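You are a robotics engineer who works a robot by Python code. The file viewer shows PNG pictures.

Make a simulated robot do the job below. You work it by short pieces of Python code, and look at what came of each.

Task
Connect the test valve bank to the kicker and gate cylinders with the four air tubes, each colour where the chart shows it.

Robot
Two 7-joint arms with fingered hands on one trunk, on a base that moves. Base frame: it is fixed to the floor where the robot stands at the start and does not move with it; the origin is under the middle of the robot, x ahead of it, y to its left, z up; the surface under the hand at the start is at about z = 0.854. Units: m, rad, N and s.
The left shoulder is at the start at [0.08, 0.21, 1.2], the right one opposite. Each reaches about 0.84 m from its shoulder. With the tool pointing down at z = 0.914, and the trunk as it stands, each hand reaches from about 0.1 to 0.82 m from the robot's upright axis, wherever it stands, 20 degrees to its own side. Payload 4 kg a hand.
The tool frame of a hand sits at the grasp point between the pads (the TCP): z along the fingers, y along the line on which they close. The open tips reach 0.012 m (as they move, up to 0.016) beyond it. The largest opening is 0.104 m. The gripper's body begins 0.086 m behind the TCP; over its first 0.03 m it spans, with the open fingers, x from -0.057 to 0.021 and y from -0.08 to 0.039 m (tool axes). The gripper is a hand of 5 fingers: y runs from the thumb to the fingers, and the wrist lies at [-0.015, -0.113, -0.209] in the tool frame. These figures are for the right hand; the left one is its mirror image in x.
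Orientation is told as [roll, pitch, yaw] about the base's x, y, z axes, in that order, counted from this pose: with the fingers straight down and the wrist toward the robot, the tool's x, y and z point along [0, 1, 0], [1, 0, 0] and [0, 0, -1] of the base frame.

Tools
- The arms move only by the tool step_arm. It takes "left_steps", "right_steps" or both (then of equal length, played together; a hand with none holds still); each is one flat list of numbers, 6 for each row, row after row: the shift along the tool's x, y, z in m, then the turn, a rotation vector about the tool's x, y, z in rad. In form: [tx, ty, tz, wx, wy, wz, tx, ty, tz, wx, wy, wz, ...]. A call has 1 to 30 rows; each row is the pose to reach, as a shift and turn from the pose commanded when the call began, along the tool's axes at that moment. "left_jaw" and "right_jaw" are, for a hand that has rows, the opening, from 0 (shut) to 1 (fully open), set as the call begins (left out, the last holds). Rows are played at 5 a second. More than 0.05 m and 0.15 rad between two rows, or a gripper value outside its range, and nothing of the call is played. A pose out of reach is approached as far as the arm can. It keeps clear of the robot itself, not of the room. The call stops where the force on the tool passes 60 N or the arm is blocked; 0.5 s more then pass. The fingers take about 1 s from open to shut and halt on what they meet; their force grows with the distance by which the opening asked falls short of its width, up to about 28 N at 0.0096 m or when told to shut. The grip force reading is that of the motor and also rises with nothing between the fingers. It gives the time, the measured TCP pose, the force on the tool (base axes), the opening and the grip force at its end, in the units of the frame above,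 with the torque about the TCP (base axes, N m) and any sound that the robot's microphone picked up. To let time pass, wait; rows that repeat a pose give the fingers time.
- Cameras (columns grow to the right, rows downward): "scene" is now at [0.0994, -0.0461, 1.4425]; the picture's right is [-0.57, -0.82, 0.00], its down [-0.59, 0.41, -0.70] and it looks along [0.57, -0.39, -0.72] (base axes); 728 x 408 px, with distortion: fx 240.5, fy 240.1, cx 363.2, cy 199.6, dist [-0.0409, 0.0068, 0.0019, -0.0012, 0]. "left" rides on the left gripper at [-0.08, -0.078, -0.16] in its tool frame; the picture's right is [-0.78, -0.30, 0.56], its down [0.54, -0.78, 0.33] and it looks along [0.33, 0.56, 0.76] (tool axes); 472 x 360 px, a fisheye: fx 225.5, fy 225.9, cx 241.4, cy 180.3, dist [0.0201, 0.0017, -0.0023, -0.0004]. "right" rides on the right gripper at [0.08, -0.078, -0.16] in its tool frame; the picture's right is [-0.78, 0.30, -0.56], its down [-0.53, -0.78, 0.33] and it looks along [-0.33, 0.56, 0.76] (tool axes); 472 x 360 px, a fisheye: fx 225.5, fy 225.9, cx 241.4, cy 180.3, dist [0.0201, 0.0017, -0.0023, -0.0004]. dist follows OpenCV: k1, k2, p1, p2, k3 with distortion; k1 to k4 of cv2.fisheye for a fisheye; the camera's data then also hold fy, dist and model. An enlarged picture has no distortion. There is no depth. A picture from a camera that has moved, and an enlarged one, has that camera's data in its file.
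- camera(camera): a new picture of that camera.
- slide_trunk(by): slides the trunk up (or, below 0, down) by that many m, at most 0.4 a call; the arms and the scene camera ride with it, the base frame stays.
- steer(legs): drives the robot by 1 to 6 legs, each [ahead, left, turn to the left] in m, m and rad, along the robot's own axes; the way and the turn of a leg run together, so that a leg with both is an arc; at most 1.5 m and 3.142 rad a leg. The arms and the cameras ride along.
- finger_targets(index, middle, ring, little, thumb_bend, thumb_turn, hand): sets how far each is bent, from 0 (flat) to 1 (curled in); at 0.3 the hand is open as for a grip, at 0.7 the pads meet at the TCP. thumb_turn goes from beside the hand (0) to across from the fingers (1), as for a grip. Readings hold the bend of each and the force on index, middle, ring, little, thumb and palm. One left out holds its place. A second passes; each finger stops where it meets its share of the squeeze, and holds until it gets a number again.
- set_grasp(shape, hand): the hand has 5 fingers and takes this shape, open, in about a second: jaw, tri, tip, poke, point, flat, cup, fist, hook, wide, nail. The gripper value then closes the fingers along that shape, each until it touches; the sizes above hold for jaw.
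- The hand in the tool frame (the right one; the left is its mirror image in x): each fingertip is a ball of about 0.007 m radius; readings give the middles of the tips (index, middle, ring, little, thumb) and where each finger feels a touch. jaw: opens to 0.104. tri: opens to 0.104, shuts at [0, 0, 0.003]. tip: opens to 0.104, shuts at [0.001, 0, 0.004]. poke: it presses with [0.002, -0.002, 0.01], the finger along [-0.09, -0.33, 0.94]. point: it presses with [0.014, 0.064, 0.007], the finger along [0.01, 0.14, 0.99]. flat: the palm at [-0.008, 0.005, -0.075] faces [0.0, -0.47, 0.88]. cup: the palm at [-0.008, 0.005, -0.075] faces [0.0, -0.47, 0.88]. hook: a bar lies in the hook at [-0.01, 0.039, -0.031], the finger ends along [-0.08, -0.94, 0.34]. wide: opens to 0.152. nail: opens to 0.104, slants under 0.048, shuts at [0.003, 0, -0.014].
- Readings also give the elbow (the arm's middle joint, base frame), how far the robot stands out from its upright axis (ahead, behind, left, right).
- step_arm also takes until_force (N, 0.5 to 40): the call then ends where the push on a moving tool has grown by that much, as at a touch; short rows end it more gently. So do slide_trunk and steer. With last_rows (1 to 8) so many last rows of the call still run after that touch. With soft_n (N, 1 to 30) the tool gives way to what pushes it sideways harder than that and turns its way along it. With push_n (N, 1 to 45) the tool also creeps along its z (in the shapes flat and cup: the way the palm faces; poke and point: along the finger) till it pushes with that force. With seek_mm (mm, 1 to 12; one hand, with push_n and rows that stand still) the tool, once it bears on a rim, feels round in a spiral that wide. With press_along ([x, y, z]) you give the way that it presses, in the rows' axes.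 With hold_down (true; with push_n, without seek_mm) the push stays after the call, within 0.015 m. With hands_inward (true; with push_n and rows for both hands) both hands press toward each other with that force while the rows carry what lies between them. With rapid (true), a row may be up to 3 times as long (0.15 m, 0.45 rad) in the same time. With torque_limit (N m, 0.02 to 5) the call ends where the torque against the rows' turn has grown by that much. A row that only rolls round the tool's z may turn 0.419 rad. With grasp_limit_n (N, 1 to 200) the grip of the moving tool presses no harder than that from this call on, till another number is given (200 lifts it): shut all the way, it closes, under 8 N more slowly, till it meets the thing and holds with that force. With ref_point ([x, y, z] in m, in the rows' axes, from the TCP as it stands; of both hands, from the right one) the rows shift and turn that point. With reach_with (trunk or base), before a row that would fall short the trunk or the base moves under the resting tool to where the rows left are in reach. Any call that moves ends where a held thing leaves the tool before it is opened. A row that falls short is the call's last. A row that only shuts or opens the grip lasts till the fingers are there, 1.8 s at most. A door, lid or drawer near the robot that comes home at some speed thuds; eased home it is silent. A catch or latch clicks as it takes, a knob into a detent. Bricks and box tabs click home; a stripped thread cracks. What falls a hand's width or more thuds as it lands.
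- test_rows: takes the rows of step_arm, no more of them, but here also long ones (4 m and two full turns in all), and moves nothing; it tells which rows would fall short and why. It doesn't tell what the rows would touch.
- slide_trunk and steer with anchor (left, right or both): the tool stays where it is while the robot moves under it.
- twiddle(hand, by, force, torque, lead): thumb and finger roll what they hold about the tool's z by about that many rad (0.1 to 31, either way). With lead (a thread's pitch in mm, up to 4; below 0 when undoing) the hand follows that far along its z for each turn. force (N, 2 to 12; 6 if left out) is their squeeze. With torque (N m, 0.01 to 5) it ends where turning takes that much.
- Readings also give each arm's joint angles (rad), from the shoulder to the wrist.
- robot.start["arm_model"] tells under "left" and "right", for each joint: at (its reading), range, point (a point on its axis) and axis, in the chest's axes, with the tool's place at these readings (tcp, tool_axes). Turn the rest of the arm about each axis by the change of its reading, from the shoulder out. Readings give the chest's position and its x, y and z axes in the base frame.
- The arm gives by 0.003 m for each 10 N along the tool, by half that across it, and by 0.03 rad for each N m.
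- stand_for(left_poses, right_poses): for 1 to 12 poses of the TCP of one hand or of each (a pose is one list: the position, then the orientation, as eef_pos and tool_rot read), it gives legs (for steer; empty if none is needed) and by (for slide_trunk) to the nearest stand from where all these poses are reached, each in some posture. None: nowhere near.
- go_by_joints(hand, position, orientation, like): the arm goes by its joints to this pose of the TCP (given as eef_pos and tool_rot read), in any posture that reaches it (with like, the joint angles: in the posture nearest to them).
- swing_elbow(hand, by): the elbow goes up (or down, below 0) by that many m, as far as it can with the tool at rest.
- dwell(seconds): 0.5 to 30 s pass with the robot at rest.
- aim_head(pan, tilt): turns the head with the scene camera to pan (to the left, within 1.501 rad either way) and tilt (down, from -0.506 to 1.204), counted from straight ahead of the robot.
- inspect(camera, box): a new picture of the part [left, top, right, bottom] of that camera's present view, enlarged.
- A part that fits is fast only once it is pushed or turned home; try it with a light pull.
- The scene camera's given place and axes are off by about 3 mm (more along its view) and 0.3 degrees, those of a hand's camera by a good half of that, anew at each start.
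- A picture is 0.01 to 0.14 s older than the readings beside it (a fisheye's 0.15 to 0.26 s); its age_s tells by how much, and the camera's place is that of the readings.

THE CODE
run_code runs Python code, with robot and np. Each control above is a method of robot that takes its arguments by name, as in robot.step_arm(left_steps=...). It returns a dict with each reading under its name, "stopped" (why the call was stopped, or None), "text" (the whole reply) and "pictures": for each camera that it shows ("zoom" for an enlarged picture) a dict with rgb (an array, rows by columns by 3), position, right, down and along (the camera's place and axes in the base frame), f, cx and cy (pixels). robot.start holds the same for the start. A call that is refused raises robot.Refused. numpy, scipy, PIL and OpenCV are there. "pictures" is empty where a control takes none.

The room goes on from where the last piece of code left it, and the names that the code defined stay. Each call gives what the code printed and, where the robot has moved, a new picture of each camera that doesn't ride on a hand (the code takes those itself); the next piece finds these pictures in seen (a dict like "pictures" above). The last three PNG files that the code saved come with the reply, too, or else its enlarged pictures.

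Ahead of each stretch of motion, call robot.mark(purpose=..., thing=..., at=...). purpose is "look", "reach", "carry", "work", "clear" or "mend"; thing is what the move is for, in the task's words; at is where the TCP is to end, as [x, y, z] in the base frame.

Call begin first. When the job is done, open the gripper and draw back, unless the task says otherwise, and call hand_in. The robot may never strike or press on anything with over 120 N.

Request:
begin()

```text
The code runs in /workdir/runs/start0.
t: 0.0
left_eef_pos: [0.5382, 0.3434, 1.1151]
left_tool_rot: [0.0, 0.001, -0.001]
left_wrist_force: [0.3, -0.5, 1.0]
left_wrist_torque: [0.0, 0.03, 0.02]
left_gripper_width: 0.1034
left_grasp_force: 0.1
left_shape: jaw
left_bend: [0.3, 0.3, 0.3, 0.3, 0.3, 0.97]
left_finger forces: [0.1, 0.0, 0.1, 0.0, 0.1, 0.1]
left_fingertips: [[-0.0061, 0.0581, 0.0032], [0.0119, 0.059, 0.0041], [0.0286, 0.0606, 0.0004], [0.0429, 0.0568, -0.0187], [0.0008, -0.0592, 0.0024]]
left_joint angles: [1.058, 1.429, -0.935, 1.581, 1.154, -1.597, 0.339]
left_elbow: [0.212, 0.4777, 1.1444]
right_eef_pos: [0.3523, -0.4822, 1.1734]
right_tool_rot: [0.001, 0.0, 0.001]
right_wrist_force: [-0.2, -0.4, -0.8]
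right_wrist_torque: [0.0, -0.02, -0.01]
right_gripper_width: 0.1036
right_grasp_force: 0.1
right_shape: jaw
right_bend: [0.3, 0.3, 0.3, 0.3, 0.3, 0.97]
right_finger forces: [0.1, 0.0, 0.1, 0.0, 0.0, 0.0]
right_fingertips: [[0.0066, 0.0584, 0.0034], [-0.0118, 0.0589, 0.004], [-0.0283, 0.0593, 0.0002], [-0.0426, 0.0572, -0.0197], [0.0, -0.0588, 0.0024]]
right_joint angles: [1.471, 1.342, -0.473, 1.665, 1.347, -2.012, -0.072]
right_elbow: [0.0974, -0.5018, 1.1131]
trunk travel left (down, up): [-0.575, 0.265]
robot x, y, heading: [-0.0034, -0.0042, 0.001]
stands out: [0.614, 0.27, 0.546, 0.557]
chest position: [0.0019, 0.0007, 1.1986]
chest axes: [[1.0, 0.0, -0.002], [0.0, 1.0, 0.0003], [0.002, -0.0003, 1.0]]
head pan, tilt: [-0.602, 0.801]
at 0 s; pictures: scene
```

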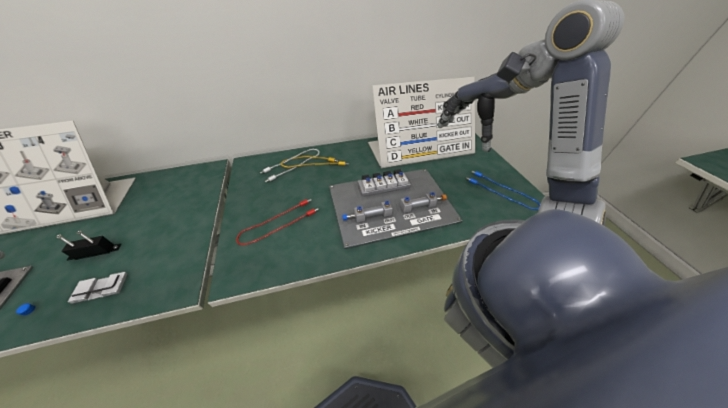

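```python
from PIL import Image
import pprint
print(robot.start.keys())
print(robot.start['pictures'].keys())
p=robot.start['pictures']['scene']
print({k:v for k,v in p.items() if k!='rgb'})
pprint.pprint(robot.start['arm_model'])
def save(im,name):
    Image.fromarray(im).save(name)
r=robot.inspect(camera='scene',box=[360,70,490,175]);save(r['pictures']['zoom']['rgb'],'a.png')
r=robot.inspect(camera='scene',box=[320,160,470,255]);save(r['pictures']['zoom']['rgb'],'b.png')
print({k:v for k,v in r['pictures']['zoom'].items() if k!='rgb'}, r['pictures']['zoom']['rgb'].shape)
r=robot.inspect(camera='scene',box=[220,135,370,255]);save(r['pictures']['zoom']['rgb'],'c.png')
```

```text
dict_keys(['stopped', 'text', 't', 'left_eef_pos', 'left_tool_rot', 'left_wrist_force', 'left_wrist_torque', 'left_gripper_width', 'left_grasp_force', 'left_shape', 'left_bend', 'left_finger forces', 'left_fingertips', 'left_joint angles', 'left_elbow', 'right_eef_pos', 'right_tool_rot', 'right_wrist_force', 'right_wrist_torque', 'right_gripper_width', 'right_grasp_force', 'right_shape', 'right_bend', 'right_finger forces', 'right_fingertips', 'right_joint angles', 'right_elbow', 'trunk travel left (down, up)', 'robot x, y, heading', 'stands out', 'chest position', 'chest axes', 'head pan, tilt', 'pictures', 'arm_model'])
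dict_keys(['scene', 'right', 'left'])
{'position': array([ 0.0994, -0.0461,  1.4425]), 'right': array([-0.5661, -0.8243,  0.0009]), 'down': array([-0.5929,  0.4064, -0.6952]), 'along': array([ 0.5727, -0.394 , -0.7189]), 'f': 240.5, 'cx': 363.2, 'cy': 199.6, 'fy': 240.1, 'dist': array([-0.0409,  0.0068,  0.0019, -0.0012,  0.    ]), 'model': 'radial', 'age_s': 0.134}
{'left': {'at': [1.05749, 1.42995, -0.93619, 1.58092, 1.15419, -1.5961, 0.3379],
          'axis': [[-0.002, 0.0003, 1.0],
                   [0.8712, -0.491, 0.0019],
                   [-0.4864, -0.8625, 0.1397],
                   [0.4626, -0.3898, -0.7963],
                   [-0.7363, 0.3313, -0.59],
                   [-0.2644, -0.9435, -0.1999],
                   [-0.604, 0.0004, 0.797]],
          'point': [[0.0774, 0.2104, 0.0702],
                    [0.0776, 0.2104, 0.0002],
                    [0.1214, 0.288, -0.0124],
                    [0.2087, 0.4756, -0.0535],
                    [0.2695, 0.4266, 0.0058],
                    [0.4197, 0.359, 0.1262],
                    [0.462, 0.359, 0.0704]],
          'range': [[-1.8675, 1.8675],
                    [-1.15192, 2.16421],
                    [-2.56563, 2.56563],
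                    [0.03491, 2.56563],
                    [-2.86234, 2.86234],
                    [-2.00713, 2.00713],
                    [-3.00197, 3.00197]],
          'slides': [False, False, False, False, False, False, False],
          'tcp': [0.5337, 0.3439, -0.0827],
          'tool_axes': [[0.0001, 1.0, -0.0004],
                        [1.0, -0.0001, 0.0028],
                        [0.0028, -0.0004, -1.0]]},
 'right': {'at': [1.47149,
                  1.34146,
                  -0.47368,
                  1.66522,
                  1.34774,
                  -2.01184,
                  -0.07086],
           'axis': [[0.002, -0.0003, -1.0],
                    [-0.9951, -0.0991, -0.002],
                    [0.097, -0.9691, -0.2267],
                    [-0.8762, -0.1912, 0.4425],
                    [0.4609, -0.0637, 0.8852],
                    [-0.0563, -0.9975, -0.0425],
                    [0.6042, -0.0002, -0.7968]],
           'point': [[0.0774, -0.2096, 0.0703],
                     [0.0776, -0.2096, 0.0003],
                     [0.0863, -0.2968, -0.0201],
                     [0.0972, -0.4972, -0.0851],
                     [0.1387, -0.4838, 0.0028],
                     [0.2327, -0.4968, 0.1834],
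                     [0.275, -0.4968, 0.1276]],
           'range': [[-1.8675, 1.8675],
                     [-1.15192, 2.16421],
                     [-2.56563, 2.56563],
                     [0.03491, 2.56563],
                     [-2.86234, 2.86234],
                     [-2.00713, 2.00713],
                     [-3.00197, 3.00197]],
           'slides': [False, False, False, False, False, False, False],
           'tcp': [0.3468, -0.4818, -0.0255],
           'tool_axes': [[0.0, 1.0, -0.0002],
                         [1.0, 0.0, 0.003],
                         [0.003, -0.0002, -1.0]]}}
{'position': array([ 0.0994, -0.0461,  1.4425]), 'right': array([-0.5661, -0.8243,  0.0009]), 'down': array([-0.5929,  0.4064, -0.6952]), 'along': array([ 0.5727, -0.394 , -0.7189]), 'f': 1022.8, 'cx': 226.2, 'cy': 170.7, 'age_s': 0.134} (409, 728, 3)
at 0 s; pictures: a.png, b.png, c.png
```

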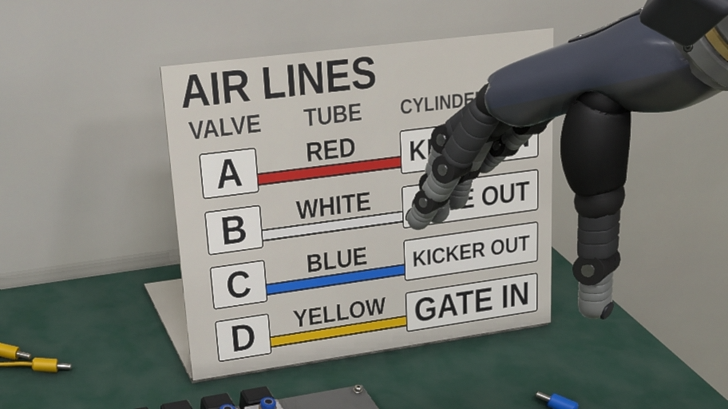

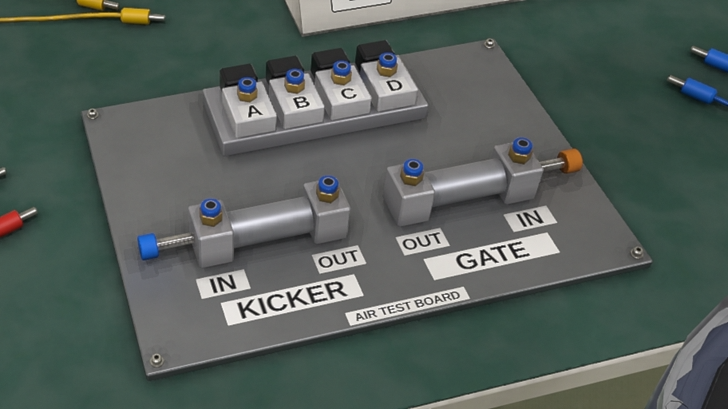

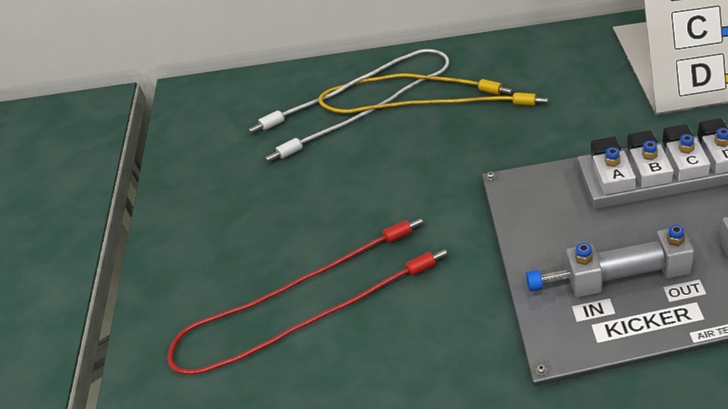

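```python
save(robot.start['pictures']['right']['rgb'],'a.png')
save(robot.start['pictures']['left']['rgb'],'b.png')
r=robot.inspect(camera='scene',box=[450,150,560,225]);save(r['pictures']['zoom']['rgb'],'c.png')
for c in ['left','right']:
    print({k:v for k,v in robot.start['pictures'][c].items() if k!='rgb'})
print(robot.start['text'])
```

```text
{'position': array([0.4605, 0.2632, 1.2759]), 'right': array([-0.2979, -0.7758, -0.5561]), 'down': array([-0.7772,  0.5354, -0.3307]), 'along': array([ 0.5544,  0.3336, -0.7624]), 'f': 225.5, 'cx': 241.4, 'cy': 180.3, 'fy': 225.9, 'dist': array([ 0.0201,  0.0017, -0.0023, -0.0004]), 'model': 'fisheye', 'age_s': 0.22}
{'position': array([ 0.2735, -0.4024,  1.3321]), 'right': array([ 0.2958, -0.7763,  0.5566]), 'down': array([-0.7778, -0.5341, -0.3314]), 'along': array([ 0.5546, -0.3349, -0.7618]), 'f': 225.5, 'cx': 241.4, 'cy': 180.3, 'fy': 225.9, 'dist': array([ 0.0201,  0.0017, -0.0023, -0.0004]), 'model': 'fisheye', 'age_s': 0.246}
t: 0.0
left_eef_pos: [0.5382, 0.3434, 1.1151]
left_tool_rot: [0.0, 0.001, -0.001]
left_wrist_force: [0.3, -0.5, 1.0]
left_wrist_torque: [0.0, 0.03, 0.02]
left_gripper_width: 0.1034
left_grasp_force: 0.1
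left_shape: jaw
left_bend: [0.3, 0.3, 0.3, 0.3, 0.3, 0.97]
left_finger forces: [0.1, 0.0, 0.1, 0.0, 0.1, 0.1]
left_fingertips: [[-0.0061, 0.0581, 0.0032], [0.0119, 0.059, 0.0041], [0.0286, 0.0606, 0.0004], [0.0429, 0.0568, -0.0187], [0.0008, -0.0592, 0.0024]]
left_joint angles: [1.058, 1.429, -0.935, 1.581, 1.154, -1.597, 0.339]
left_elbow: [0.212, 0.4777, 1.1444]
right_eef_pos: [0.3523, -0.4822, 1.1734]
right_tool_rot: [0.001, 0.0, 0.001]
right_wrist_force: [-0.2, -0.4, -0.8]
right_wrist_torque: [0.0, -0.02, -0.01]
right_gripper_width: 0.1036
right_grasp_force: 0.1
right_shape: jaw
right_bend: [0.3, 0.3, 0.3, 0.3, 0.3, 0.97]
right_finger forces: [0.1, 0.0, 0.1, 0.0, 0.0, 0.0]
right_fingertips: [[0.0066, 0.0584, 0.0034], [-0.0118, 0.0589, 0.004], [-0.0283, 0.0593, 0.0002], [-0.0426, 0.0572, -0.0197], [0.0, -0.0588, 0.0024]]
right_joint angles: [1.471, 1.342, -0.473, 1.665, 1.347, -2.012, -0.072]
right_elbow: [0.0974, -0.5018, 1.1131]
trunk travel left (down, up): [-0.575, 0.265]
robot x, y, heading: [-0.0034, -0.0042, 0.001]
stands out: [0.614, 0.27, 0.546, 0.557]
chest position: [0.0019, 0.0007, 1.1986]
chest axes: [[1.0, 0.0, -0.002], [0.0, 1.0, 0.0003], [0.002, -0.0003, 1.0]]
head pan, tilt: [-0.602, 0.801]
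at 0 s; pictures: a.png, b.png, c.png
```

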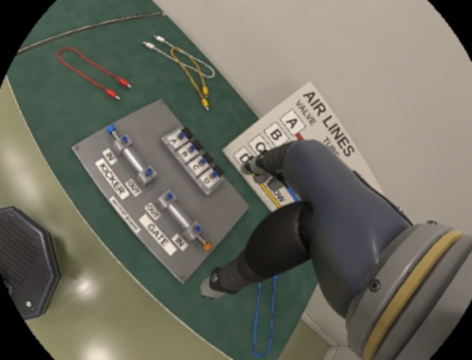

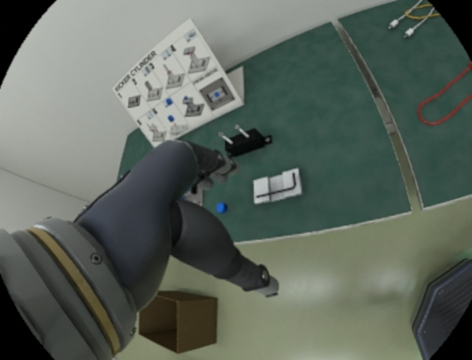

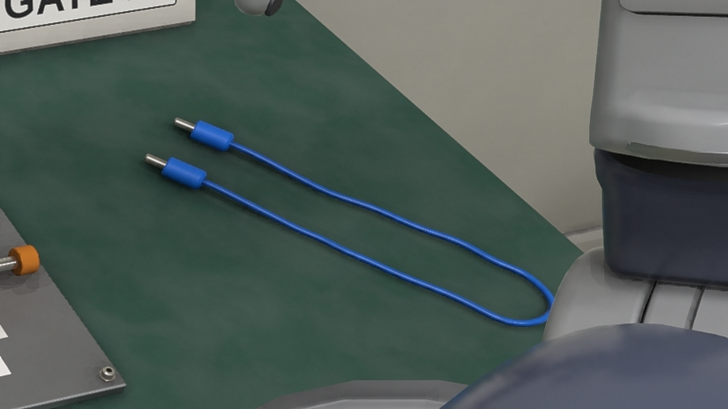

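```python
import cv2
from scipy.spatial.transform import Rotation as Rot
np.set_printoptions(precision=4,suppress=True,linewidth=150)
def camR(p): return np.stack([p['right'],p['down'],p['along']],1)
def ray(p,u,v):
    K=np.array([[p['f'],0,p['cx']],[0,p.get('fy',p['f']),p['cy']],[0,0,1.]])
    pt=np.array([[[u,v]]],float)
    m=p.get('model')
    if m=='fisheye': x=cv2.fisheye.undistortPoints(pt,K,np.array(p['dist'],float))[0,0]
    elif m=='radial': x=cv2.undistortPointsIter(pt,K,np.array(p['dist'],float),None,None,(3,100,1e-9))[0,0]
    else: x=np.array([(u-p['cx'])/K[0,0],(v-p['cy'])/K[1,1]])
    d=camR(p)@np.array([x[0],x[1],1.]); return np.array(p['position'],float),d/np.linalg.norm(d)
def onz(p,u,v,z):
    o,d=ray(p,u,v); return o+d*(z-o[2])/d[2]
def proj(p,X):
    X=np.atleast_2d(np.array(X,float)); Xc=(X-p['position'])@camR(p)
    K=np.array([[p['f'],0,p['cx']],[0,p.get('fy',p['f']),p['cy']],[0,0,1.]])
    m=p.get('model')
    if m=='fisheye': u=cv2.fisheye.projectPoints(Xc[None],np.zeros(3),np.zeros(3),K,np.array(p['dist'],float))[0][0]
    elif m=='radial': u=cv2.projectPoints(Xc,np.zeros(3),np.zeros(3),K,np.array(p['dist'],float))[0][:,0]
    else: u=np.stack([Xc[:,0]/Xc[:,2]*K[0,0]+p['cx'],Xc[:,1]/Xc[:,2]*K[1,1]+p['cy']],1)
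    return u
def tri(rays):
    A=np.zeros((3,3));b=np.zeros(3)
    for o,d in rays:
        M=np.eye(3)-np.outer(d,d);A+=M;b+=M@o
    X=np.linalg.solve(A,b)
    return X,[float(np.linalg.norm(np.cross(X-o,d))) for o,d in rays]
def topview(p,z,x0,x1,y0,y1,res):
    xs=np.arange(x1,x0,-res); ys=np.arange(y1,y0,-res)
    G=np.stack([np.repeat(xs,len(ys)),np.tile(ys,len(xs)),np.full(len(xs)*len(ys),z)],1)
    u=proj(p,G).reshape(len(xs),len(ys),2).astype(np.float32)
    return cv2.remap(p['rgb'],u[...,0],u[...,1],cv2.INTER_CUBIC)
def grid(im,x0,x1,y0,y1,res,step=0.1):
    im=im.copy()
    for x in np.arange(np.ceil(x0/step)*step,x1,step):
        r=int(round((x1-x)/res)); cv2.line(im,(0,r),(im.shape[1],r),(255,255,0),1); cv2.putText(im,'%.2f'%x,(2,r-2),0,0.4,(255,255,0))
    for y in np.arange(np.ceil(y0/step)*step,y1,step):
        c=int(round((y1-y)/res)); cv2.line(im,(c,0),(c,im.shape[0]),(255,255,0),1); cv2.putText(im,'%.2f'%y,(c+2,12),0,0.4,(255,255,0))
    return im
S0=robot.start['pictures']['scene'];R0=robot.start['pictures']['right']
a=(0.0,1.0,-1.0,0.3,0.0013)
save(grid(topview(S0,0.854,*a),*a),'a.png')
save(grid(topview(R0,0.854,*a),*a),'b.png')
```

```text
at 0 s; pictures: a.png, b.png
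```

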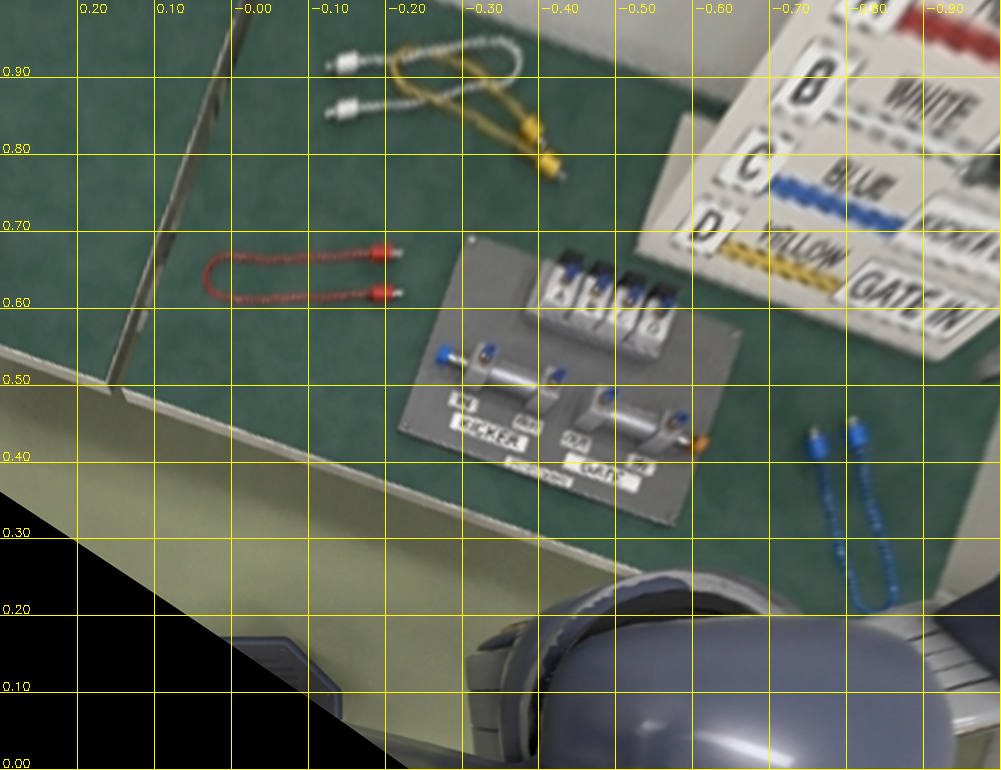

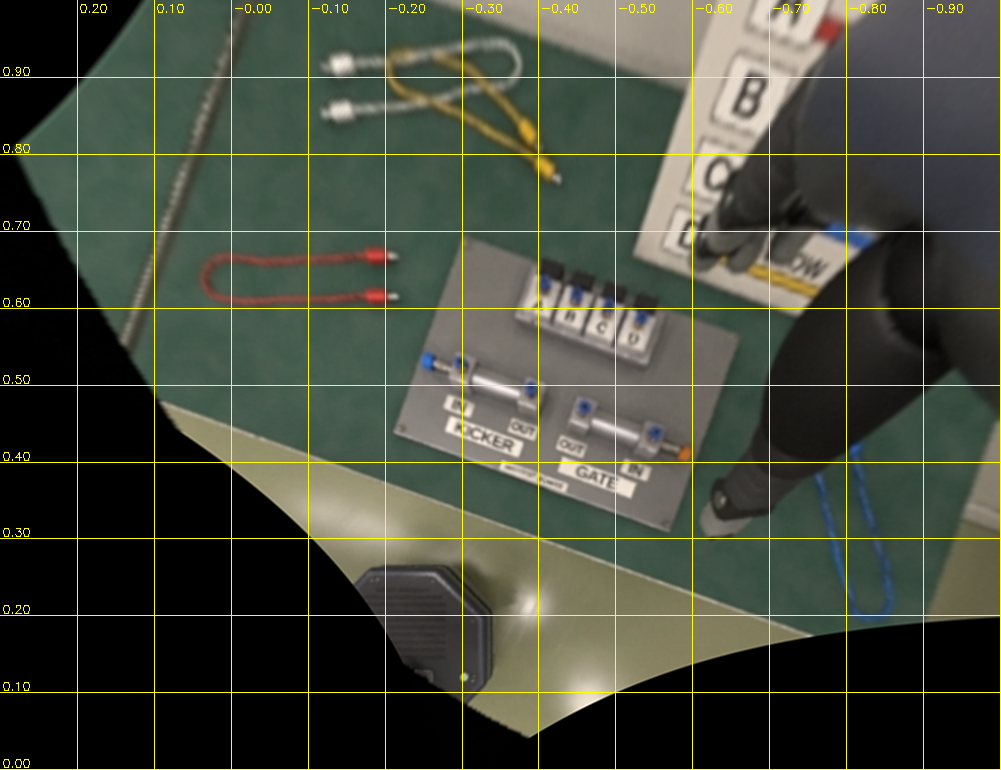

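```python
def zoom(cam,box,name=None):
    z=robot.inspect(camera=cam,box=[float(b) for b in box])['pictures']['zoom']
    if name: save(z['rgb'],name)
    return z
Z1=zoom('scene',[338,168,450,231],'a.png')
Z2=zoom('scene',[250,135,360,197],'b.png')
Z3=zoom('right',[100,115,230,260],'c.png')
for z in (Z1,Z2,Z3): print(z['rgb'].shape,z['f'],z['cx'],z['cy'],z['along'])
```

```text
(409, 728, 3) 1546.7 163.5 205.4 [ 0.5727 -0.394  -0.7189]
(409, 728, 3) 1559.5 745.4 425.4 [ 0.5727 -0.394  -0.7189]
(472, 472, 3) 617.3 483.7 210.5 [ 0.5546 -0.3349 -0.7618]
at 0 s; pictures: a.png, b.png, c.png
```

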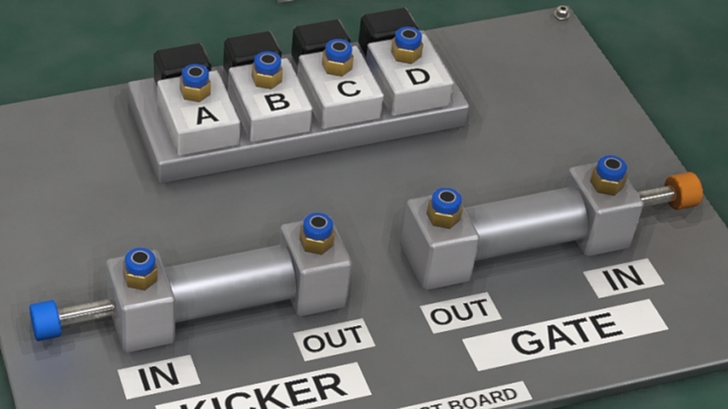

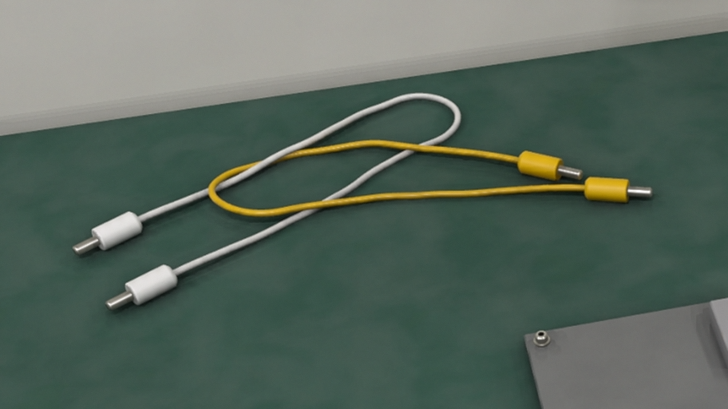

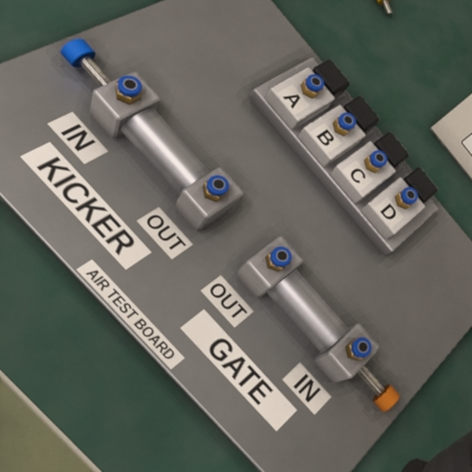

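```python
names=['A','B','C','D','KI','KO','GO','GI']
s=[(194,72),(267,59),(338,46),(408,34),(139,257),(318,221),(446,196),(612,164)]
h=[(315,81.5),(346.5,120),(378,158),(410,196),(130,85),(218,184.5),(282,256),(363,347)]
P0={}
for n,a,b in zip(names,s,h):
    X,e=tri([ray(Z1,*a),ray(Z3,*b)]);P0[n]=X;print(n,X,np.round(e,4))
def up(z,box,k,name):
    im=z['rgb'][box[1]:box[3],box[0]:box[2]]
    save(cv2.resize(im,None,fx=k,fy=k,interpolation=cv2.INTER_CUBIC),name)
up(Z2,(180,70,500,240),3.2,'a.png')
Z4=zoom('right',[135,28,222,115]); up(Z4,(0,0,472,472),2,'b.png')
Z5=zoom('right',[50,30,137,117]); up(Z5,(0,0,472,472),2,'c.png')
```

```text
A [ 0.5954 -0.4077  0.907 ] [0.0014 0.0014]
B [ 0.5807 -0.4447  0.9083] [0.0016 0.0016]
C [ 0.5671 -0.4821  0.9086] [0.002 0.002]
D [ 0.5549 -0.5212  0.9067] [0.0023 0.0023]
KI [ 0.5022 -0.3105  0.9084] [0.0014 0.0014]
KO [ 0.4718 -0.3926  0.91  ] [0.0016 0.0016]
GO [ 0.4503 -0.4545  0.9092] [0.0018 0.0018]
GI [ 0.4206 -0.5366  0.9097] [0.0018 0.0018]
at 0 s; pictures: a.png, b.png, c.png
```

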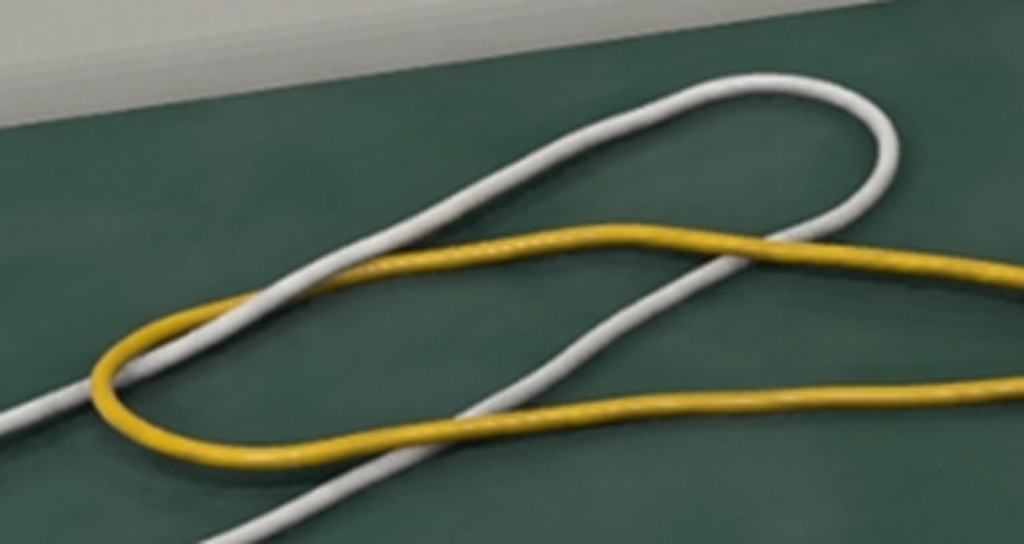

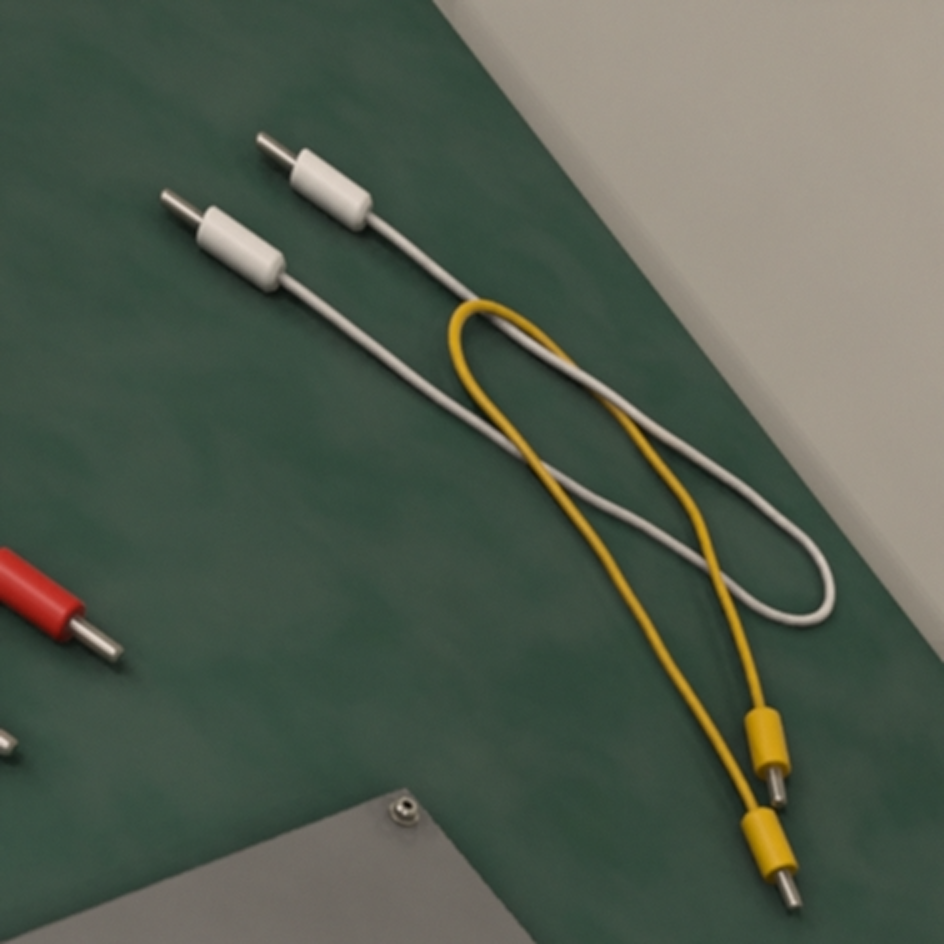

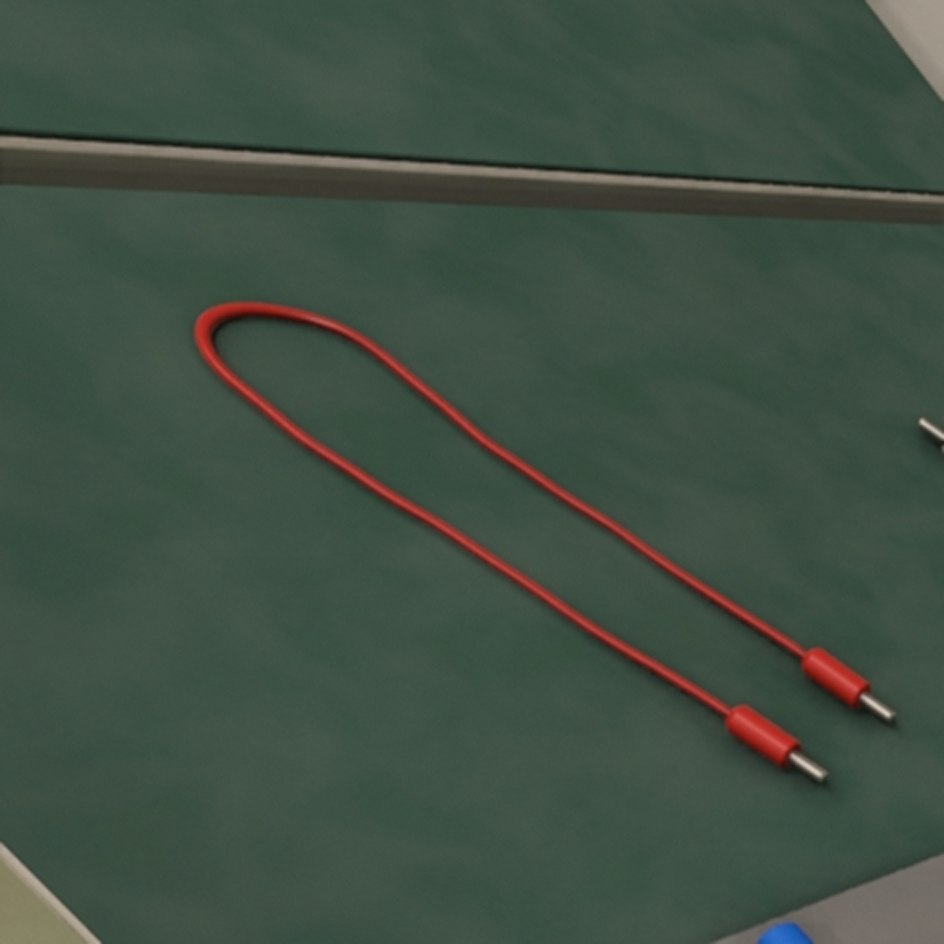

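```python
# ends: (stem tip, sleeve back)
E0={}
for n,sa,sb,ha,hb in [('W1',(77,249),(139,219),(261,138),(369,215)),('W2',(110,304),(174,273),(166,194),(281,277)),
                      ('Y1',(580,175),(520,161),(780,803),(761,708)),('Y2',(650,193),(587,188),(795,905),(756,810))]:
    t,e1=tri([ray(Z2,*sa),ray(Z4,ha[0]/2,ha[1]/2)]); b,e2=tri([ray(Z2,*sb),ray(Z4,hb[0]/2,hb[1]/2)])
    E0[n]=(t,b);print(n,t,b,np.linalg.norm(t-b),np.round(e1,4))
Z6=zoom('scene',[270,185,350,230],'a.png')
Z7=zoom('scene',[455,160,535,205],'b.png')
for q in [(208,303),(470,242),(230,159),(372,138)]:
    print(q,onz(S0,*q,0.854))
Zc=zoom('scene',[350,60,520,180],'c.png')
```

```text
W1 [ 0.9035 -0.125   0.8593] [ 0.9112 -0.1646  0.8587] 0.04031083064821613 [0.0005 0.0005]
W2 [ 0.8442 -0.1248  0.8599] [ 0.8514 -0.1642  0.8584] 0.04015630235138104 [0.0005 0.0005]
Y1 [ 0.8037 -0.406   0.8543] [ 0.8334 -0.38    0.8589] 0.03974840368559766 [0.0004 0.0004]
Y2 [ 0.7625 -0.4315  0.8554] [ 0.7855 -0.4003  0.8592] 0.038946446086908 [0.0004 0.0004]
(208, 303) [0.4932 0.1412 0.854 ]
(470, 242) [ 0.2484 -0.5294  0.854 ]
(230, 159) [ 1.0725 -0.0479  0.854 ]
(372, 138) [ 0.8677 -0.623   0.854 ]
at 0 s; pictures: a.png, b.png, c.png
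```

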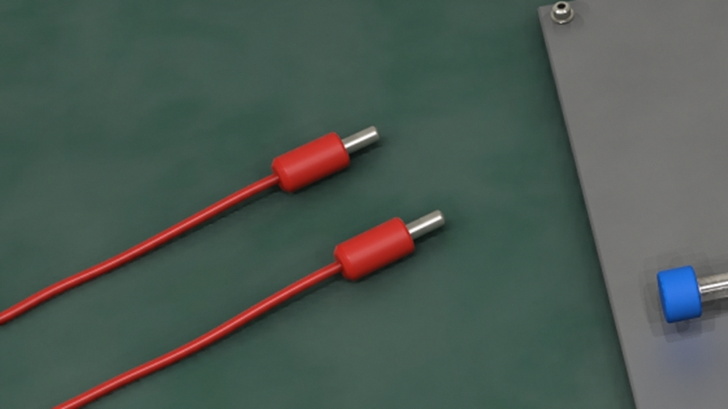

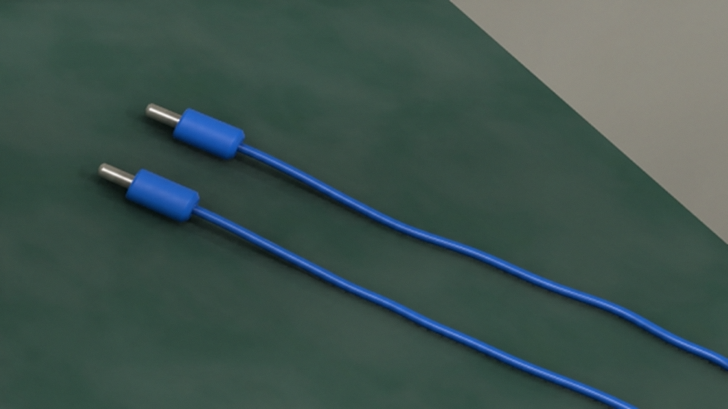

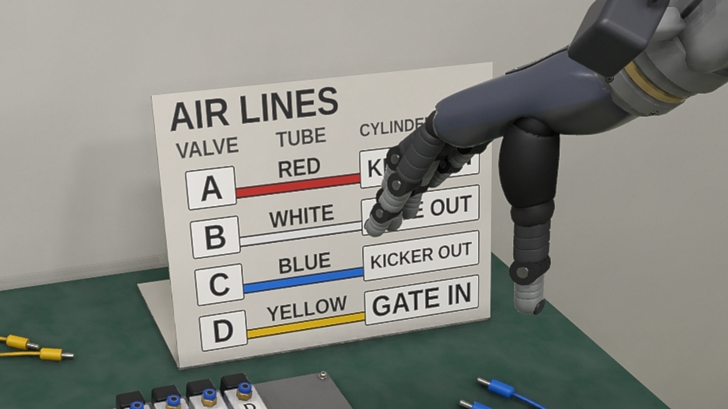

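```python
from scipy.optimize import least_squares
for n,z,ta,ba in [('R1',Z6,(376,133),(277,178)),('R2',Z6,(441,217),(339,265)),('B1',Z7,(149,110),(240,148)),('B2',Z7,(102,171),(195,210))]:
    t=onz(z,*ta,0.859);b=onz(z,*ba,0.859);E0[n]=(t,b);print(n,t,b,np.linalg.norm(t-b))
th=np.arctan2(*( (P0['KI']-P0['GI'])[[0,1]] )); print('board angle',np.degrees(-th))
TH=-np.radians(19.7)
U=np.array([np.cos(TH),np.sin(TH),0]);V=np.array([-np.sin(TH),np.cos(TH),0]);Zz=np.array([0,0,1.])
def uv(X): return np.array([X@U,X@V,X[2]])
def xy(u,v,z): return u*U+v*V+z*Zz
for n in P0: print(n,uv(P0[n]))
for n,(t,b) in E0.items():
    a=uv(t)-uv(b);print(n,uv(b+(t-b)*0.3),round(np.degrees(np.arctan2(a[1],a[0]))))
for q in [(208,303),(470,242),(230,159),(372,138)]: print(uv(onz(S0,*q,0.854)))
for q in [(180,368),(490,318),(137,284)]: print('chart',uv(onz(Zc,*q,0.854)))
AM=robot.start['arm_model']
RREF=np.array([[0,1,0],[1,0,0],[0,0,-1.]]).T
def rpy2R(r): return Rot.from_euler('xyz',r).as_matrix()@RREF
def R2rpy(R): return Rot.from_matrix(R@RREF.T).as_euler('xyz')
def rv(v): return cv2.Rodrigues(np.array(v,float))[0]
def rlog(R): return Rot.from_matrix(R).as_rotvec()
def fk(h,q,full=False):
    m=AM[h];R=np.eye(3);t=np.zeros(3);pts=[];axs=[]
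    for i in range(7):
        ax=np.array(m['axis'][i]);p=np.array(m['point'][i])
        pts.append(R@p+t);axs.append(R@ax)
        Ri=rv(ax/np.linalg.norm(ax)*(q[i]-m['at'][i])); t=R@(p-Ri@p)+t; R=R@Ri
    T=R@np.array(m['tcp'])+t;Rt=R@np.array(m['tool_axes']).T
    return (T,Rt,np.array(pts),np.array(axs)) if full else (T,Rt)
def ik(h,p,R,q0,iters=60,w=None):
    m=AM[h];lo,hi=np.array(m['range']).T;q=np.clip(np.array(q0,float),lo,hi)
    for it in range(iters):
        T,Rt,pts,axs=fk(h,q,True)
        e=np.r_[p-T,0.3*rlog(R@Rt.T)]
        if np.linalg.norm(e)<3e-4: break
        J=np.r_[np.cross(axs,T-pts).T,0.3*axs.T]
        free=np.ones(7)
        for k in range(2):
            Jf=J*free;dq=Jf.T@np.linalg.solve(Jf@Jf.T+1e-4*np.eye(6),e)
            bad=((q<=lo+1e-6)&(dq<0))|((q>=hi-1e-6)&(dq>0))
            if not bad.any():break
            free[bad]=0
        dq*=min(1,0.3/np.abs(dq).max());q=np.clip(q+dq,lo,hi)
    return q,np.linalg.norm(e)
def hd(deg): return np.cos(np.radians(deg))*U+np.sin(np.radians(deg))*V
def gR(h,side,phi,a,upw):
    sg=(1 if h=='right' else -1)*(1 if side=='index' else -1);f=np.radians(phi)
    at=np.array([sg*np.sin(f),0,np.cos(f)]);ut=np.array([sg*np.cos(f),0,-np.sin(f)])
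    return np.stack([a,upw,np.cross(a,upw)],1)@np.stack([at,ut,np.cross(at,ut)],1).T
def pickR(h,side,phi,deg): return gR(h,side,phi,hd(deg),Zz)
def insR(h,side,phi,deg): return gR(h,side,phi,-Zz,hd(deg))   # deg: the side on which the hand's body is
RB=np.stack([U,V,Zz],1)
def chest(p,R,st): return RB.T@(p-xy(*st)),RB.T@R
rng=np.random.default_rng(0)
def best(h,p,R,st,n=6):
    pc,Rc=chest(p,R,st);lo,hi=np.array(AM[h]['range']).T;out=[]
    for k in range(n):
        q0=np.array([0.4,0.9,-0.8,1.3,1.0,-1.0,0.0])+rng.normal(0,[.4,.4,.5,.3,1.2,.4,1.2])*(k>0)
        q,e=ik(h,pc,Rc,q0,40)
        if e<1e-3: out.append((np.minimum(q-lo,hi-q).min(),q,fk(h,q,True)[2][3]))
    return max(out,key=lambda o:o[0]) if out else None
st=(0.12,-0.22,1.2)
for n,(t,b) in E0.items():
    a=uv(t)-uv(b);dg=np.degrees(np.arctan2(a[1],a[0]))
    for h in ['left','right']:
        for side in ['index','little']:
            o=best(h,b+(t-b)*0.3,pickR(h,side,50,dg),st)
            if o: print(n,h,side,round(o[0],2),np.round(o[1],2),np.round(o[2],2))
```

```text
R1 [ 0.6637 -0.221   0.859 ] [ 0.6634 -0.1809  0.859 ] 0.04013355910326165
R2 [ 0.6121 -0.2217  0.859 ] [ 0.6121 -0.1815  0.859 ] 0.040203620831664656
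B1 [ 0.4528 -0.7966  0.859 ] [ 0.4141 -0.8077  0.859 ] 0.04022843107894316
B2 [ 0.4378 -0.7464  0.859 ] [ 0.3997 -0.7583  0.859 ] 0.03988677685373188
board angle -19.842956342977626
A [ 0.698  -0.1831  0.907 ]
B [ 0.6966 -0.2229  0.9083]
C [ 0.6964 -0.2627  0.9086]
D [ 0.6981 -0.3036  0.9067]
KI [ 0.5775 -0.1231  0.9084]
KO [ 0.5766 -0.2106  0.91  ]
GO [ 0.5772 -0.2761  0.9092]
GI [ 0.5769 -0.3634  0.9097]
W1 [0.9072 0.1626 0.8589] 121
W2 [0.8509 0.1428 0.8588] 120
Y1 [ 0.907  -0.0872  0.8576] -119
Y2 [ 0.8711 -0.1232  0.8581] -107
R1 [0.6897 0.042  0.859 ] -70
R2 [0.6415 0.0241 0.859 ] -70
B1 [ 0.672  -0.6138  0.859 ] 36
B2 [ 0.6415 -0.5719  0.859 ] 37
[0.4167 0.2992 0.854 ]
[ 0.4123 -0.4146  0.854 ]
[1.0259 0.3164 0.854 ]
[ 1.0269 -0.294   0.854 ]
chart [ 0.8101 -0.2686  0.854 ]
chart [ 0.8067 -0.6873  0.854 ]
chart [ 0.9991 -0.2678  0.854 ]
R1 left index 0.92 [ 0.95  0.42 -0.72  1.49  0.79 -1.04  0.31] [ 0.13  0.31 -0.28]
R2 left index 0.85 [ 0.88  0.21 -0.52  1.68  0.7  -1.16  0.21] [ 0.1   0.25 -0.3 ]
R2 left little 0.03 [ 0.12  1.4   2.13  0.53 -1.6  -1.98  2.64] [ 0.37  0.23 -0.04]
B1 right index 0.83 [ 1.04  0.3  -0.61  1.6   0.33 -0.95  0.76] [ 0.11 -0.28 -0.29]
B1 right little 0.15 [ 0.77  1.39 -2.42  0.31 -0.    1.66  0.02] [ 0.28 -0.43 -0.04]
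B2 right index 0.8 [ 0.66  0.11 -0.18  1.76  0.26 -0.99  0.66] [ 0.09 -0.22 -0.3 ]
B2 right little 0.25 [ 0.98  1.02 -1.02  0.76  1.69 -1.76 -2.75] [ 0.2  -0.43 -0.16]
at 0 s; pictures: none, as the robot has not moved
```

```python
import time
def wrist(h,p,R): return p+R@np.array([-0.015 if h=='right' else 0.015,-0.113,-0.209])
for n in ['W1','W2','Y1','Y2']:
    t,b=E0[n];a=uv(t)-uv(b);dg=np.degrees(np.arctan2(a[1],a[0]))
    for h in ['left','right']:
        for side in ['index','little']:
            print(n,h,side,uv(wrist(h,b+(t-b)*0.3,pickR(h,side,55,dg))))
t0=time.time()
for st in [(0.15,-0.15,1.1),(0.22,-0.15,1.15),(0.22,-0.15,1.05)]:
  print(st)
  for n in ['W1','W2','Y1','Y2']:
    t,b=E0[n];a=uv(t)-uv(b);dg=np.degrees(np.arctan2(a[1],a[0]))
    for h in ['left','right']:
        for side in ['index','little']:
            o=best(h,b+(t-b)*0.3,pickR(h,side,55,dg),st,4)
            if o: print(' ',n,h,side,round(o[0],2),np.round(o[1],2),np.round(o[2],2))
print(time.time()-t0)
```

```text
W1 left index [1.0718 0.1065 1.0215]
W1 left little [0.8649 0.0124 1.0387]
W1 right index [ 0.8774 -0.0087  1.0215]
W1 right little [1.0593 0.1277 1.0387]
W2 left index [1.0149 0.085  1.0214]
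W2 left little [ 0.807  -0.0069  1.0386]
W2 right index [ 0.8193 -0.0282  1.0214]
W2 right little [1.0026 0.1062 1.0386]
Y1 left index [0.8726 0.0833 1.0202]
Y1 left little [ 1.0581 -0.0482  1.0374]
Y1 right index [ 1.07   -0.0268  1.0202]
Y1 right little [0.8607 0.0618 1.0374]
Y2 left index [0.8005 0.0357 1.0207]
Y2 left little [ 1.0101 -0.0523  1.0379]
Y2 right index [ 1.0171 -0.0287  1.0207]
Y2 right little [0.7935 0.0121 1.0379]
(0.15, -0.15, 1.1)
  W2 left little 0.29 [ 0.04  1.41 -1.22  0.32  0.33 -1.44  0.66] [ 0.37  0.24 -0.05]
  Y2 left index 0.39 [ 0.09  1.26 -0.65  0.42  1.28 -1.03 -0.09] [ 0.36  0.25 -0.11]
(0.22, -0.15, 1.15)
  W1 left little 0.37 [ 0.12  1.37 -1.55  0.41  0.6  -1.39  0.78] [ 0.37  0.27 -0.06]
  W2 left little 0.41 [ 0.    0.93 -0.32  0.88 -0.59 -1.6   0.45] [ 0.31  0.22 -0.19]
  Y1 left index 0.23 [ 0.18  1.33 -1.48  0.26  2.28 -1.06 -0.53] [ 0.36  0.28 -0.07]
  Y2 left index 0.89 [ 0.39  1.1  -1.18  0.92  1.47 -0.85  0.16] [ 0.32  0.33 -0.14]
(0.22, -0.15, 1.05)
  W1 left little 0.44 [ 0.01  1.3  -0.36  0.52 -0.47 -1.56  0.4 ] [ 0.36  0.22 -0.1 ]
  W2 left little 0.35 [ 0.34  1.64 -1.76  0.96  0.91 -1.65  0.93] [0.35 0.33 0.03]
  Y1 left index 0.42 [ 0.18  1.34 -0.67  0.45  1.41 -1.29 -0.27] [ 0.36  0.27 -0.08]
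  Y2 left index 0.94 [ 0.38  1.22 -1.03  1.02  1.39 -1.05  0.33] [ 0.33  0.33 -0.11]
7.759831428527832
at 0 s; pictures: none, as the robot has not moved
```

```python
for st in [(0.20,-0.17,1.2)]:
  print(st)
  for n,h,side,dgs in [('C','right','index',[150,180,210,240]),('KO','right','index',[150,180,210,240]),('GI','right','index',[180,210,240]),
                  ('D','left','index',[150,180,210,240]),('GI','left','index',[150,180,210,240]),('A','left','index',[120,150,180]),('KI','left','index',[120,150,180]),
                  ('B','left','little',[45,90,135]),('GO','left','little',[90,135,160])]:
    for dg in dgs:
        o=best(h,P0[n]+[0,0,0.02],insR(h,side,50,dg),st,4)
        print(' ',n,h,side,dg,*( (round(o[0],2),np.round(o[1],2),np.round(o[2],2)) if o else ('--',)))
  for n,h,side in [('B1','right','index'),('B2','right','index'),('Y2','left','index'),('W2','left','little'),('R1','left','index'),('R2','left','index')]:
    t,b=E0[n];a=uv(t)-uv(b);dg=np.degrees(np.arctan2(a[1],a[0]))
    o=best(h,b+(t-b)*0.3,pickR(h,side,52,dg),st,4)
    print(' ',n,h,side,*( (round(o[0],2),np.round(o[1],2),np.round(o[2],2)) if o else ('--',)))
```

```text
(0.2, -0.17, 1.2)
  C right index 150 0.52 [ 0.86  0.76 -1.69  2.04 -0.02 -1.16 -0.16] [ 0.2  -0.38 -0.22]
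  C right index 180 0.59 [ 0.89  0.24 -1.01  1.98  0.74 -1.19 -1.61] [ 0.1  -0.27 -0.29]
  C right index 210 0.67 [ 0.93  0.62 -1.07  1.68  1.43 -1.33 -2.06] [ 0.16 -0.35 -0.25]
  C right index 240 0.28 [ 0.65  0.84 -0.89  1.24  1.68 -1.73 -2.5 ] [ 0.24 -0.35 -0.21]
  KO right index 150 0.31 [ 0.37 -0.39 -1.08  2.25 -0.63 -1.03 -0.85] [-0.04 -0.18 -0.27]
  KO right index 180 0.24 [ 1.26  0.81 -2.12  2.33  0.2  -0.84 -0.54] [ 0.13 -0.43 -0.2 ]
  KO right index 210 0.44 [ 1.28  1.01 -1.88  2.12  1.46 -0.7  -1.72] [ 0.13 -0.46 -0.15]
  KO right index 240 0.66 [ 1.04  0.86 -1.49  1.78  1.83 -1.35 -2.29] [ 0.18 -0.42 -0.2 ]
  GI right index 180 0.3 [ 0.09 -0.2   0.44  2.27  1.05 -1.59 -2.07] [ 0.   -0.19 -0.29]
  GI right index 210 0.26 [ 1.35  1.8  -2.31  1.96  0.05  0.64 -0.11] [ 0.13 -0.49  0.08]
  GI right index 240 0.01 [ 1.21  0.65 -1.04  1.62  1.71 -2.   -2.5 ] [ 0.12 -0.38 -0.24]
  D left index 150 1.04 [ 0.3   0.84 -1.24  1.52  1.16 -0.8  -1.51] [ 0.28  0.29 -0.2 ]
  D left index 180 0.91 [ 0.11  0.71 -1.2   1.65  0.21 -0.95 -0.57] [ 0.26  0.25 -0.23]
  D left index 210 0.75 [-0.65  0.55 -0.42  1.48 -0.51 -1.25 -0.29] [ 0.2   0.13 -0.26]
  D left index 240 0.29 [-0.58  1.   -1.03  1.03 -0.23 -1.72  0.44] [ 0.29  0.09 -0.17]
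  GI left index 150 0.78 [ 0.16  0.74 -1.37  1.78  0.64 -0.84 -0.96] [ 0.27  0.26 -0.22]
  GI left index 180 0.8 [-0.14  1.15 -1.71  1.77  0.12 -1.2   0.29] [ 0.35  0.19 -0.12]
  GI left index 210 0.49 [-0.61  1.59 -2.06  1.48  0.66 -1.51  1.  ] [0.33 0.05 0.02]
  GI left index 240 0.34 [-1.38  0.83  0.13  0.99 -1.13 -1.67  0.24] [ 0.12  0.01 -0.22]
  A left index 120 0.57 [ 0.55  1.04 -1.3   1.25  1.97 -1.3  -2.43] [ 0.29  0.36 -0.16]
  A left index 150 0.89 [ 0.67  0.68 -1.18  1.67  1.3  -1.07 -1.82] [ 0.21  0.34 -0.24]
  A left index 180 0.67 [ 0.68  0.62 -1.41  1.89  0.46 -0.91 -0.88] [ 0.2   0.33 -0.25]
  KI left index 120 0.33 [ 0.93  0.55 -1.14  1.78  1.57 -1.68 -2.27] [ 0.15  0.34 -0.26]
  KI left index 150 0.33 [ 0.92  0.   -0.88  2.12  1.   -1.67 -2.09] [ 0.06  0.21 -0.3 ]
  KI left index 180 0.24 [ 1.57  0.56 -2.2   2.33  0.35 -0.9  -0.96] [ 0.06  0.38 -0.25]
  B left little 45 0.7 [ 0.27  0.81 -0.78  1.12  1.49 -1.31 -0.09] [ 0.27  0.28 -0.22]
  B left little 90 0.81 [ 0.66  0.56 -1.28  1.76  0.59 -0.85  1.07] [ 0.19  0.32 -0.26]
  B left little 135 0.69 [-0.29  0.27 -0.59  1.78 -0.62 -1.32  1.95] [ 0.14  0.2  -0.29]
  GO left little 90 0.52 [ 0.08 -0.01 -0.74  2.04  0.13 -1.01  0.96] [ 0.06  0.22 -0.3 ]
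  GO left little 135 0.68 [ 0.9  -0.41 -1.89  1.85 -1.17 -1.23  1.93] [-0.01  0.13 -0.28]
  GO left little 160 0.36 [ 1.05 -0.79 -1.87  1.52 -1.72 -1.35  2.32] [-0.04  0.04 -0.21]
  B1 right index 0.84 [ 0.93  0.17 -0.13  1.72  0.47 -1.11  0.36] [ 0.09 -0.24 -0.3 ]
  B2 right index 0.68 [ 0.31  0.01  0.49  1.88  0.47 -1.13  0.33] [ 0.07 -0.2  -0.3 ]
  Y2 left index 0.6 [ 0.03  0.91 -0.08  0.64  0.86 -1.09 -0.26] [ 0.3   0.22 -0.2 ]
  W2 left little 0.56 [-0.    0.98 -0.33  0.6  -0.61 -1.43  0.56] [ 0.32  0.22 -0.18]
  R1 left index 0.72 [ 0.38  0.05 -0.03  1.84  0.56 -1.19  0.21] [ 0.07  0.21 -0.3 ]
  R2 left index 0.57 [ 1.18 -0.17 -0.74  2.    0.53 -1.25  0.08] [ 0.04  0.15 -0.29]
at 0 s; pictures: none, as the robot has not moved
```

```python
D=xy(0.195,-0.175,0)[:2];t_=TH
Vm=np.array([[np.sin(t_),-(1-np.cos(t_))],[1-np.cos(t_),np.sin(t_)]])/t_
al=np.linalg.solve(Vm,D);print(D,al)
robot.mark(purpose='reach',thing='stand at the air test board',at=list(xy(0.55,-0.66,1.17)))
r=robot.steer(legs=[[float(al[0]),float(al[1]),float(t_)]]);print(r['stopped'])
r=robot.aim_head(pan=-0.1,tilt=0.85);print(r['text'])
last=r
print(uv(np.array(r['chest position'])))
```

```text
[ 0.1246 -0.2305] [ 0.163  -0.2068]
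None
t: 3.8
left_eef_pos: [0.7463, -0.089, 1.1149]
left_tool_rot: [0.0, 0.001, -0.348]
left_wrist_force: [-0.7, 0.6, 0.0]
left_wrist_torque: [0.0, 0.01, -0.03]
left_gripper_width: 0.1036
left_grasp_force: 0.1
left_shape: jaw
left_bend: [0.3, 0.3, 0.3, 0.3, 0.3, 0.97]
left_finger forces: [0.0, 0.0, 0.1, 0.0, 0.0, 0.1]
left_fingertips: [[-0.0061, 0.0581, 0.0032], [0.0119, 0.059, 0.0041], [0.0286, 0.0606, 0.0004], [0.0429, 0.0568, -0.0187], [0.0008, -0.0592, 0.0024]]
left_joint angles: [1.056, 1.431, -0.935, 1.58, 1.154, -1.597, 0.339]
left_elbow: [0.4804, 0.1488, 1.1495]
right_eef_pos: [0.2895, -0.8025, 1.172]
right_tool_rot: [-0.001, 0.001, -0.344]
right_wrist_force: [-0.1, 0.1, -0.4]
right_wrist_torque: [-0.07, -0.02, 0.02]
right_gripper_width: 0.1036
right_grasp_force: 0.2
right_shape: jaw
right_bend: [0.3, 0.3, 0.3, 0.3, 0.3, 0.97]
right_finger forces: [0.1, 0.0, 0.0, 0.0, 0.0, 0.0]
right_fingertips: [[0.0066, 0.0584, 0.0034], [-0.0118, 0.0589, 0.004], [-0.0283, 0.0593, 0.0002], [-0.0426, 0.0572, -0.0197], [0.0, -0.0588, 0.0024]]
right_joint angles: [1.471, 1.342, -0.473, 1.663, 1.347, -2.012, -0.072]
right_elbow: [0.0492, -0.7305, 1.1155]
trunk travel left (down, up): [-0.575, 0.265]
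robot x, y, heading: [0.1207, -0.2279, -0.343]
stands out: [0.614, 0.27, 0.546, 0.557]
chest position: [0.1259, -0.2308, 1.2002]
chest axes: [[0.9406, -0.3395, -0.002], [0.3395, 0.9406, 0.0003], [0.0018, -0.001, 1.0]]
head pan, tilt: [-0.098, 0.848]
[ 0.1963 -0.1749  1.2002]
at 4 s; pictures: scene
```

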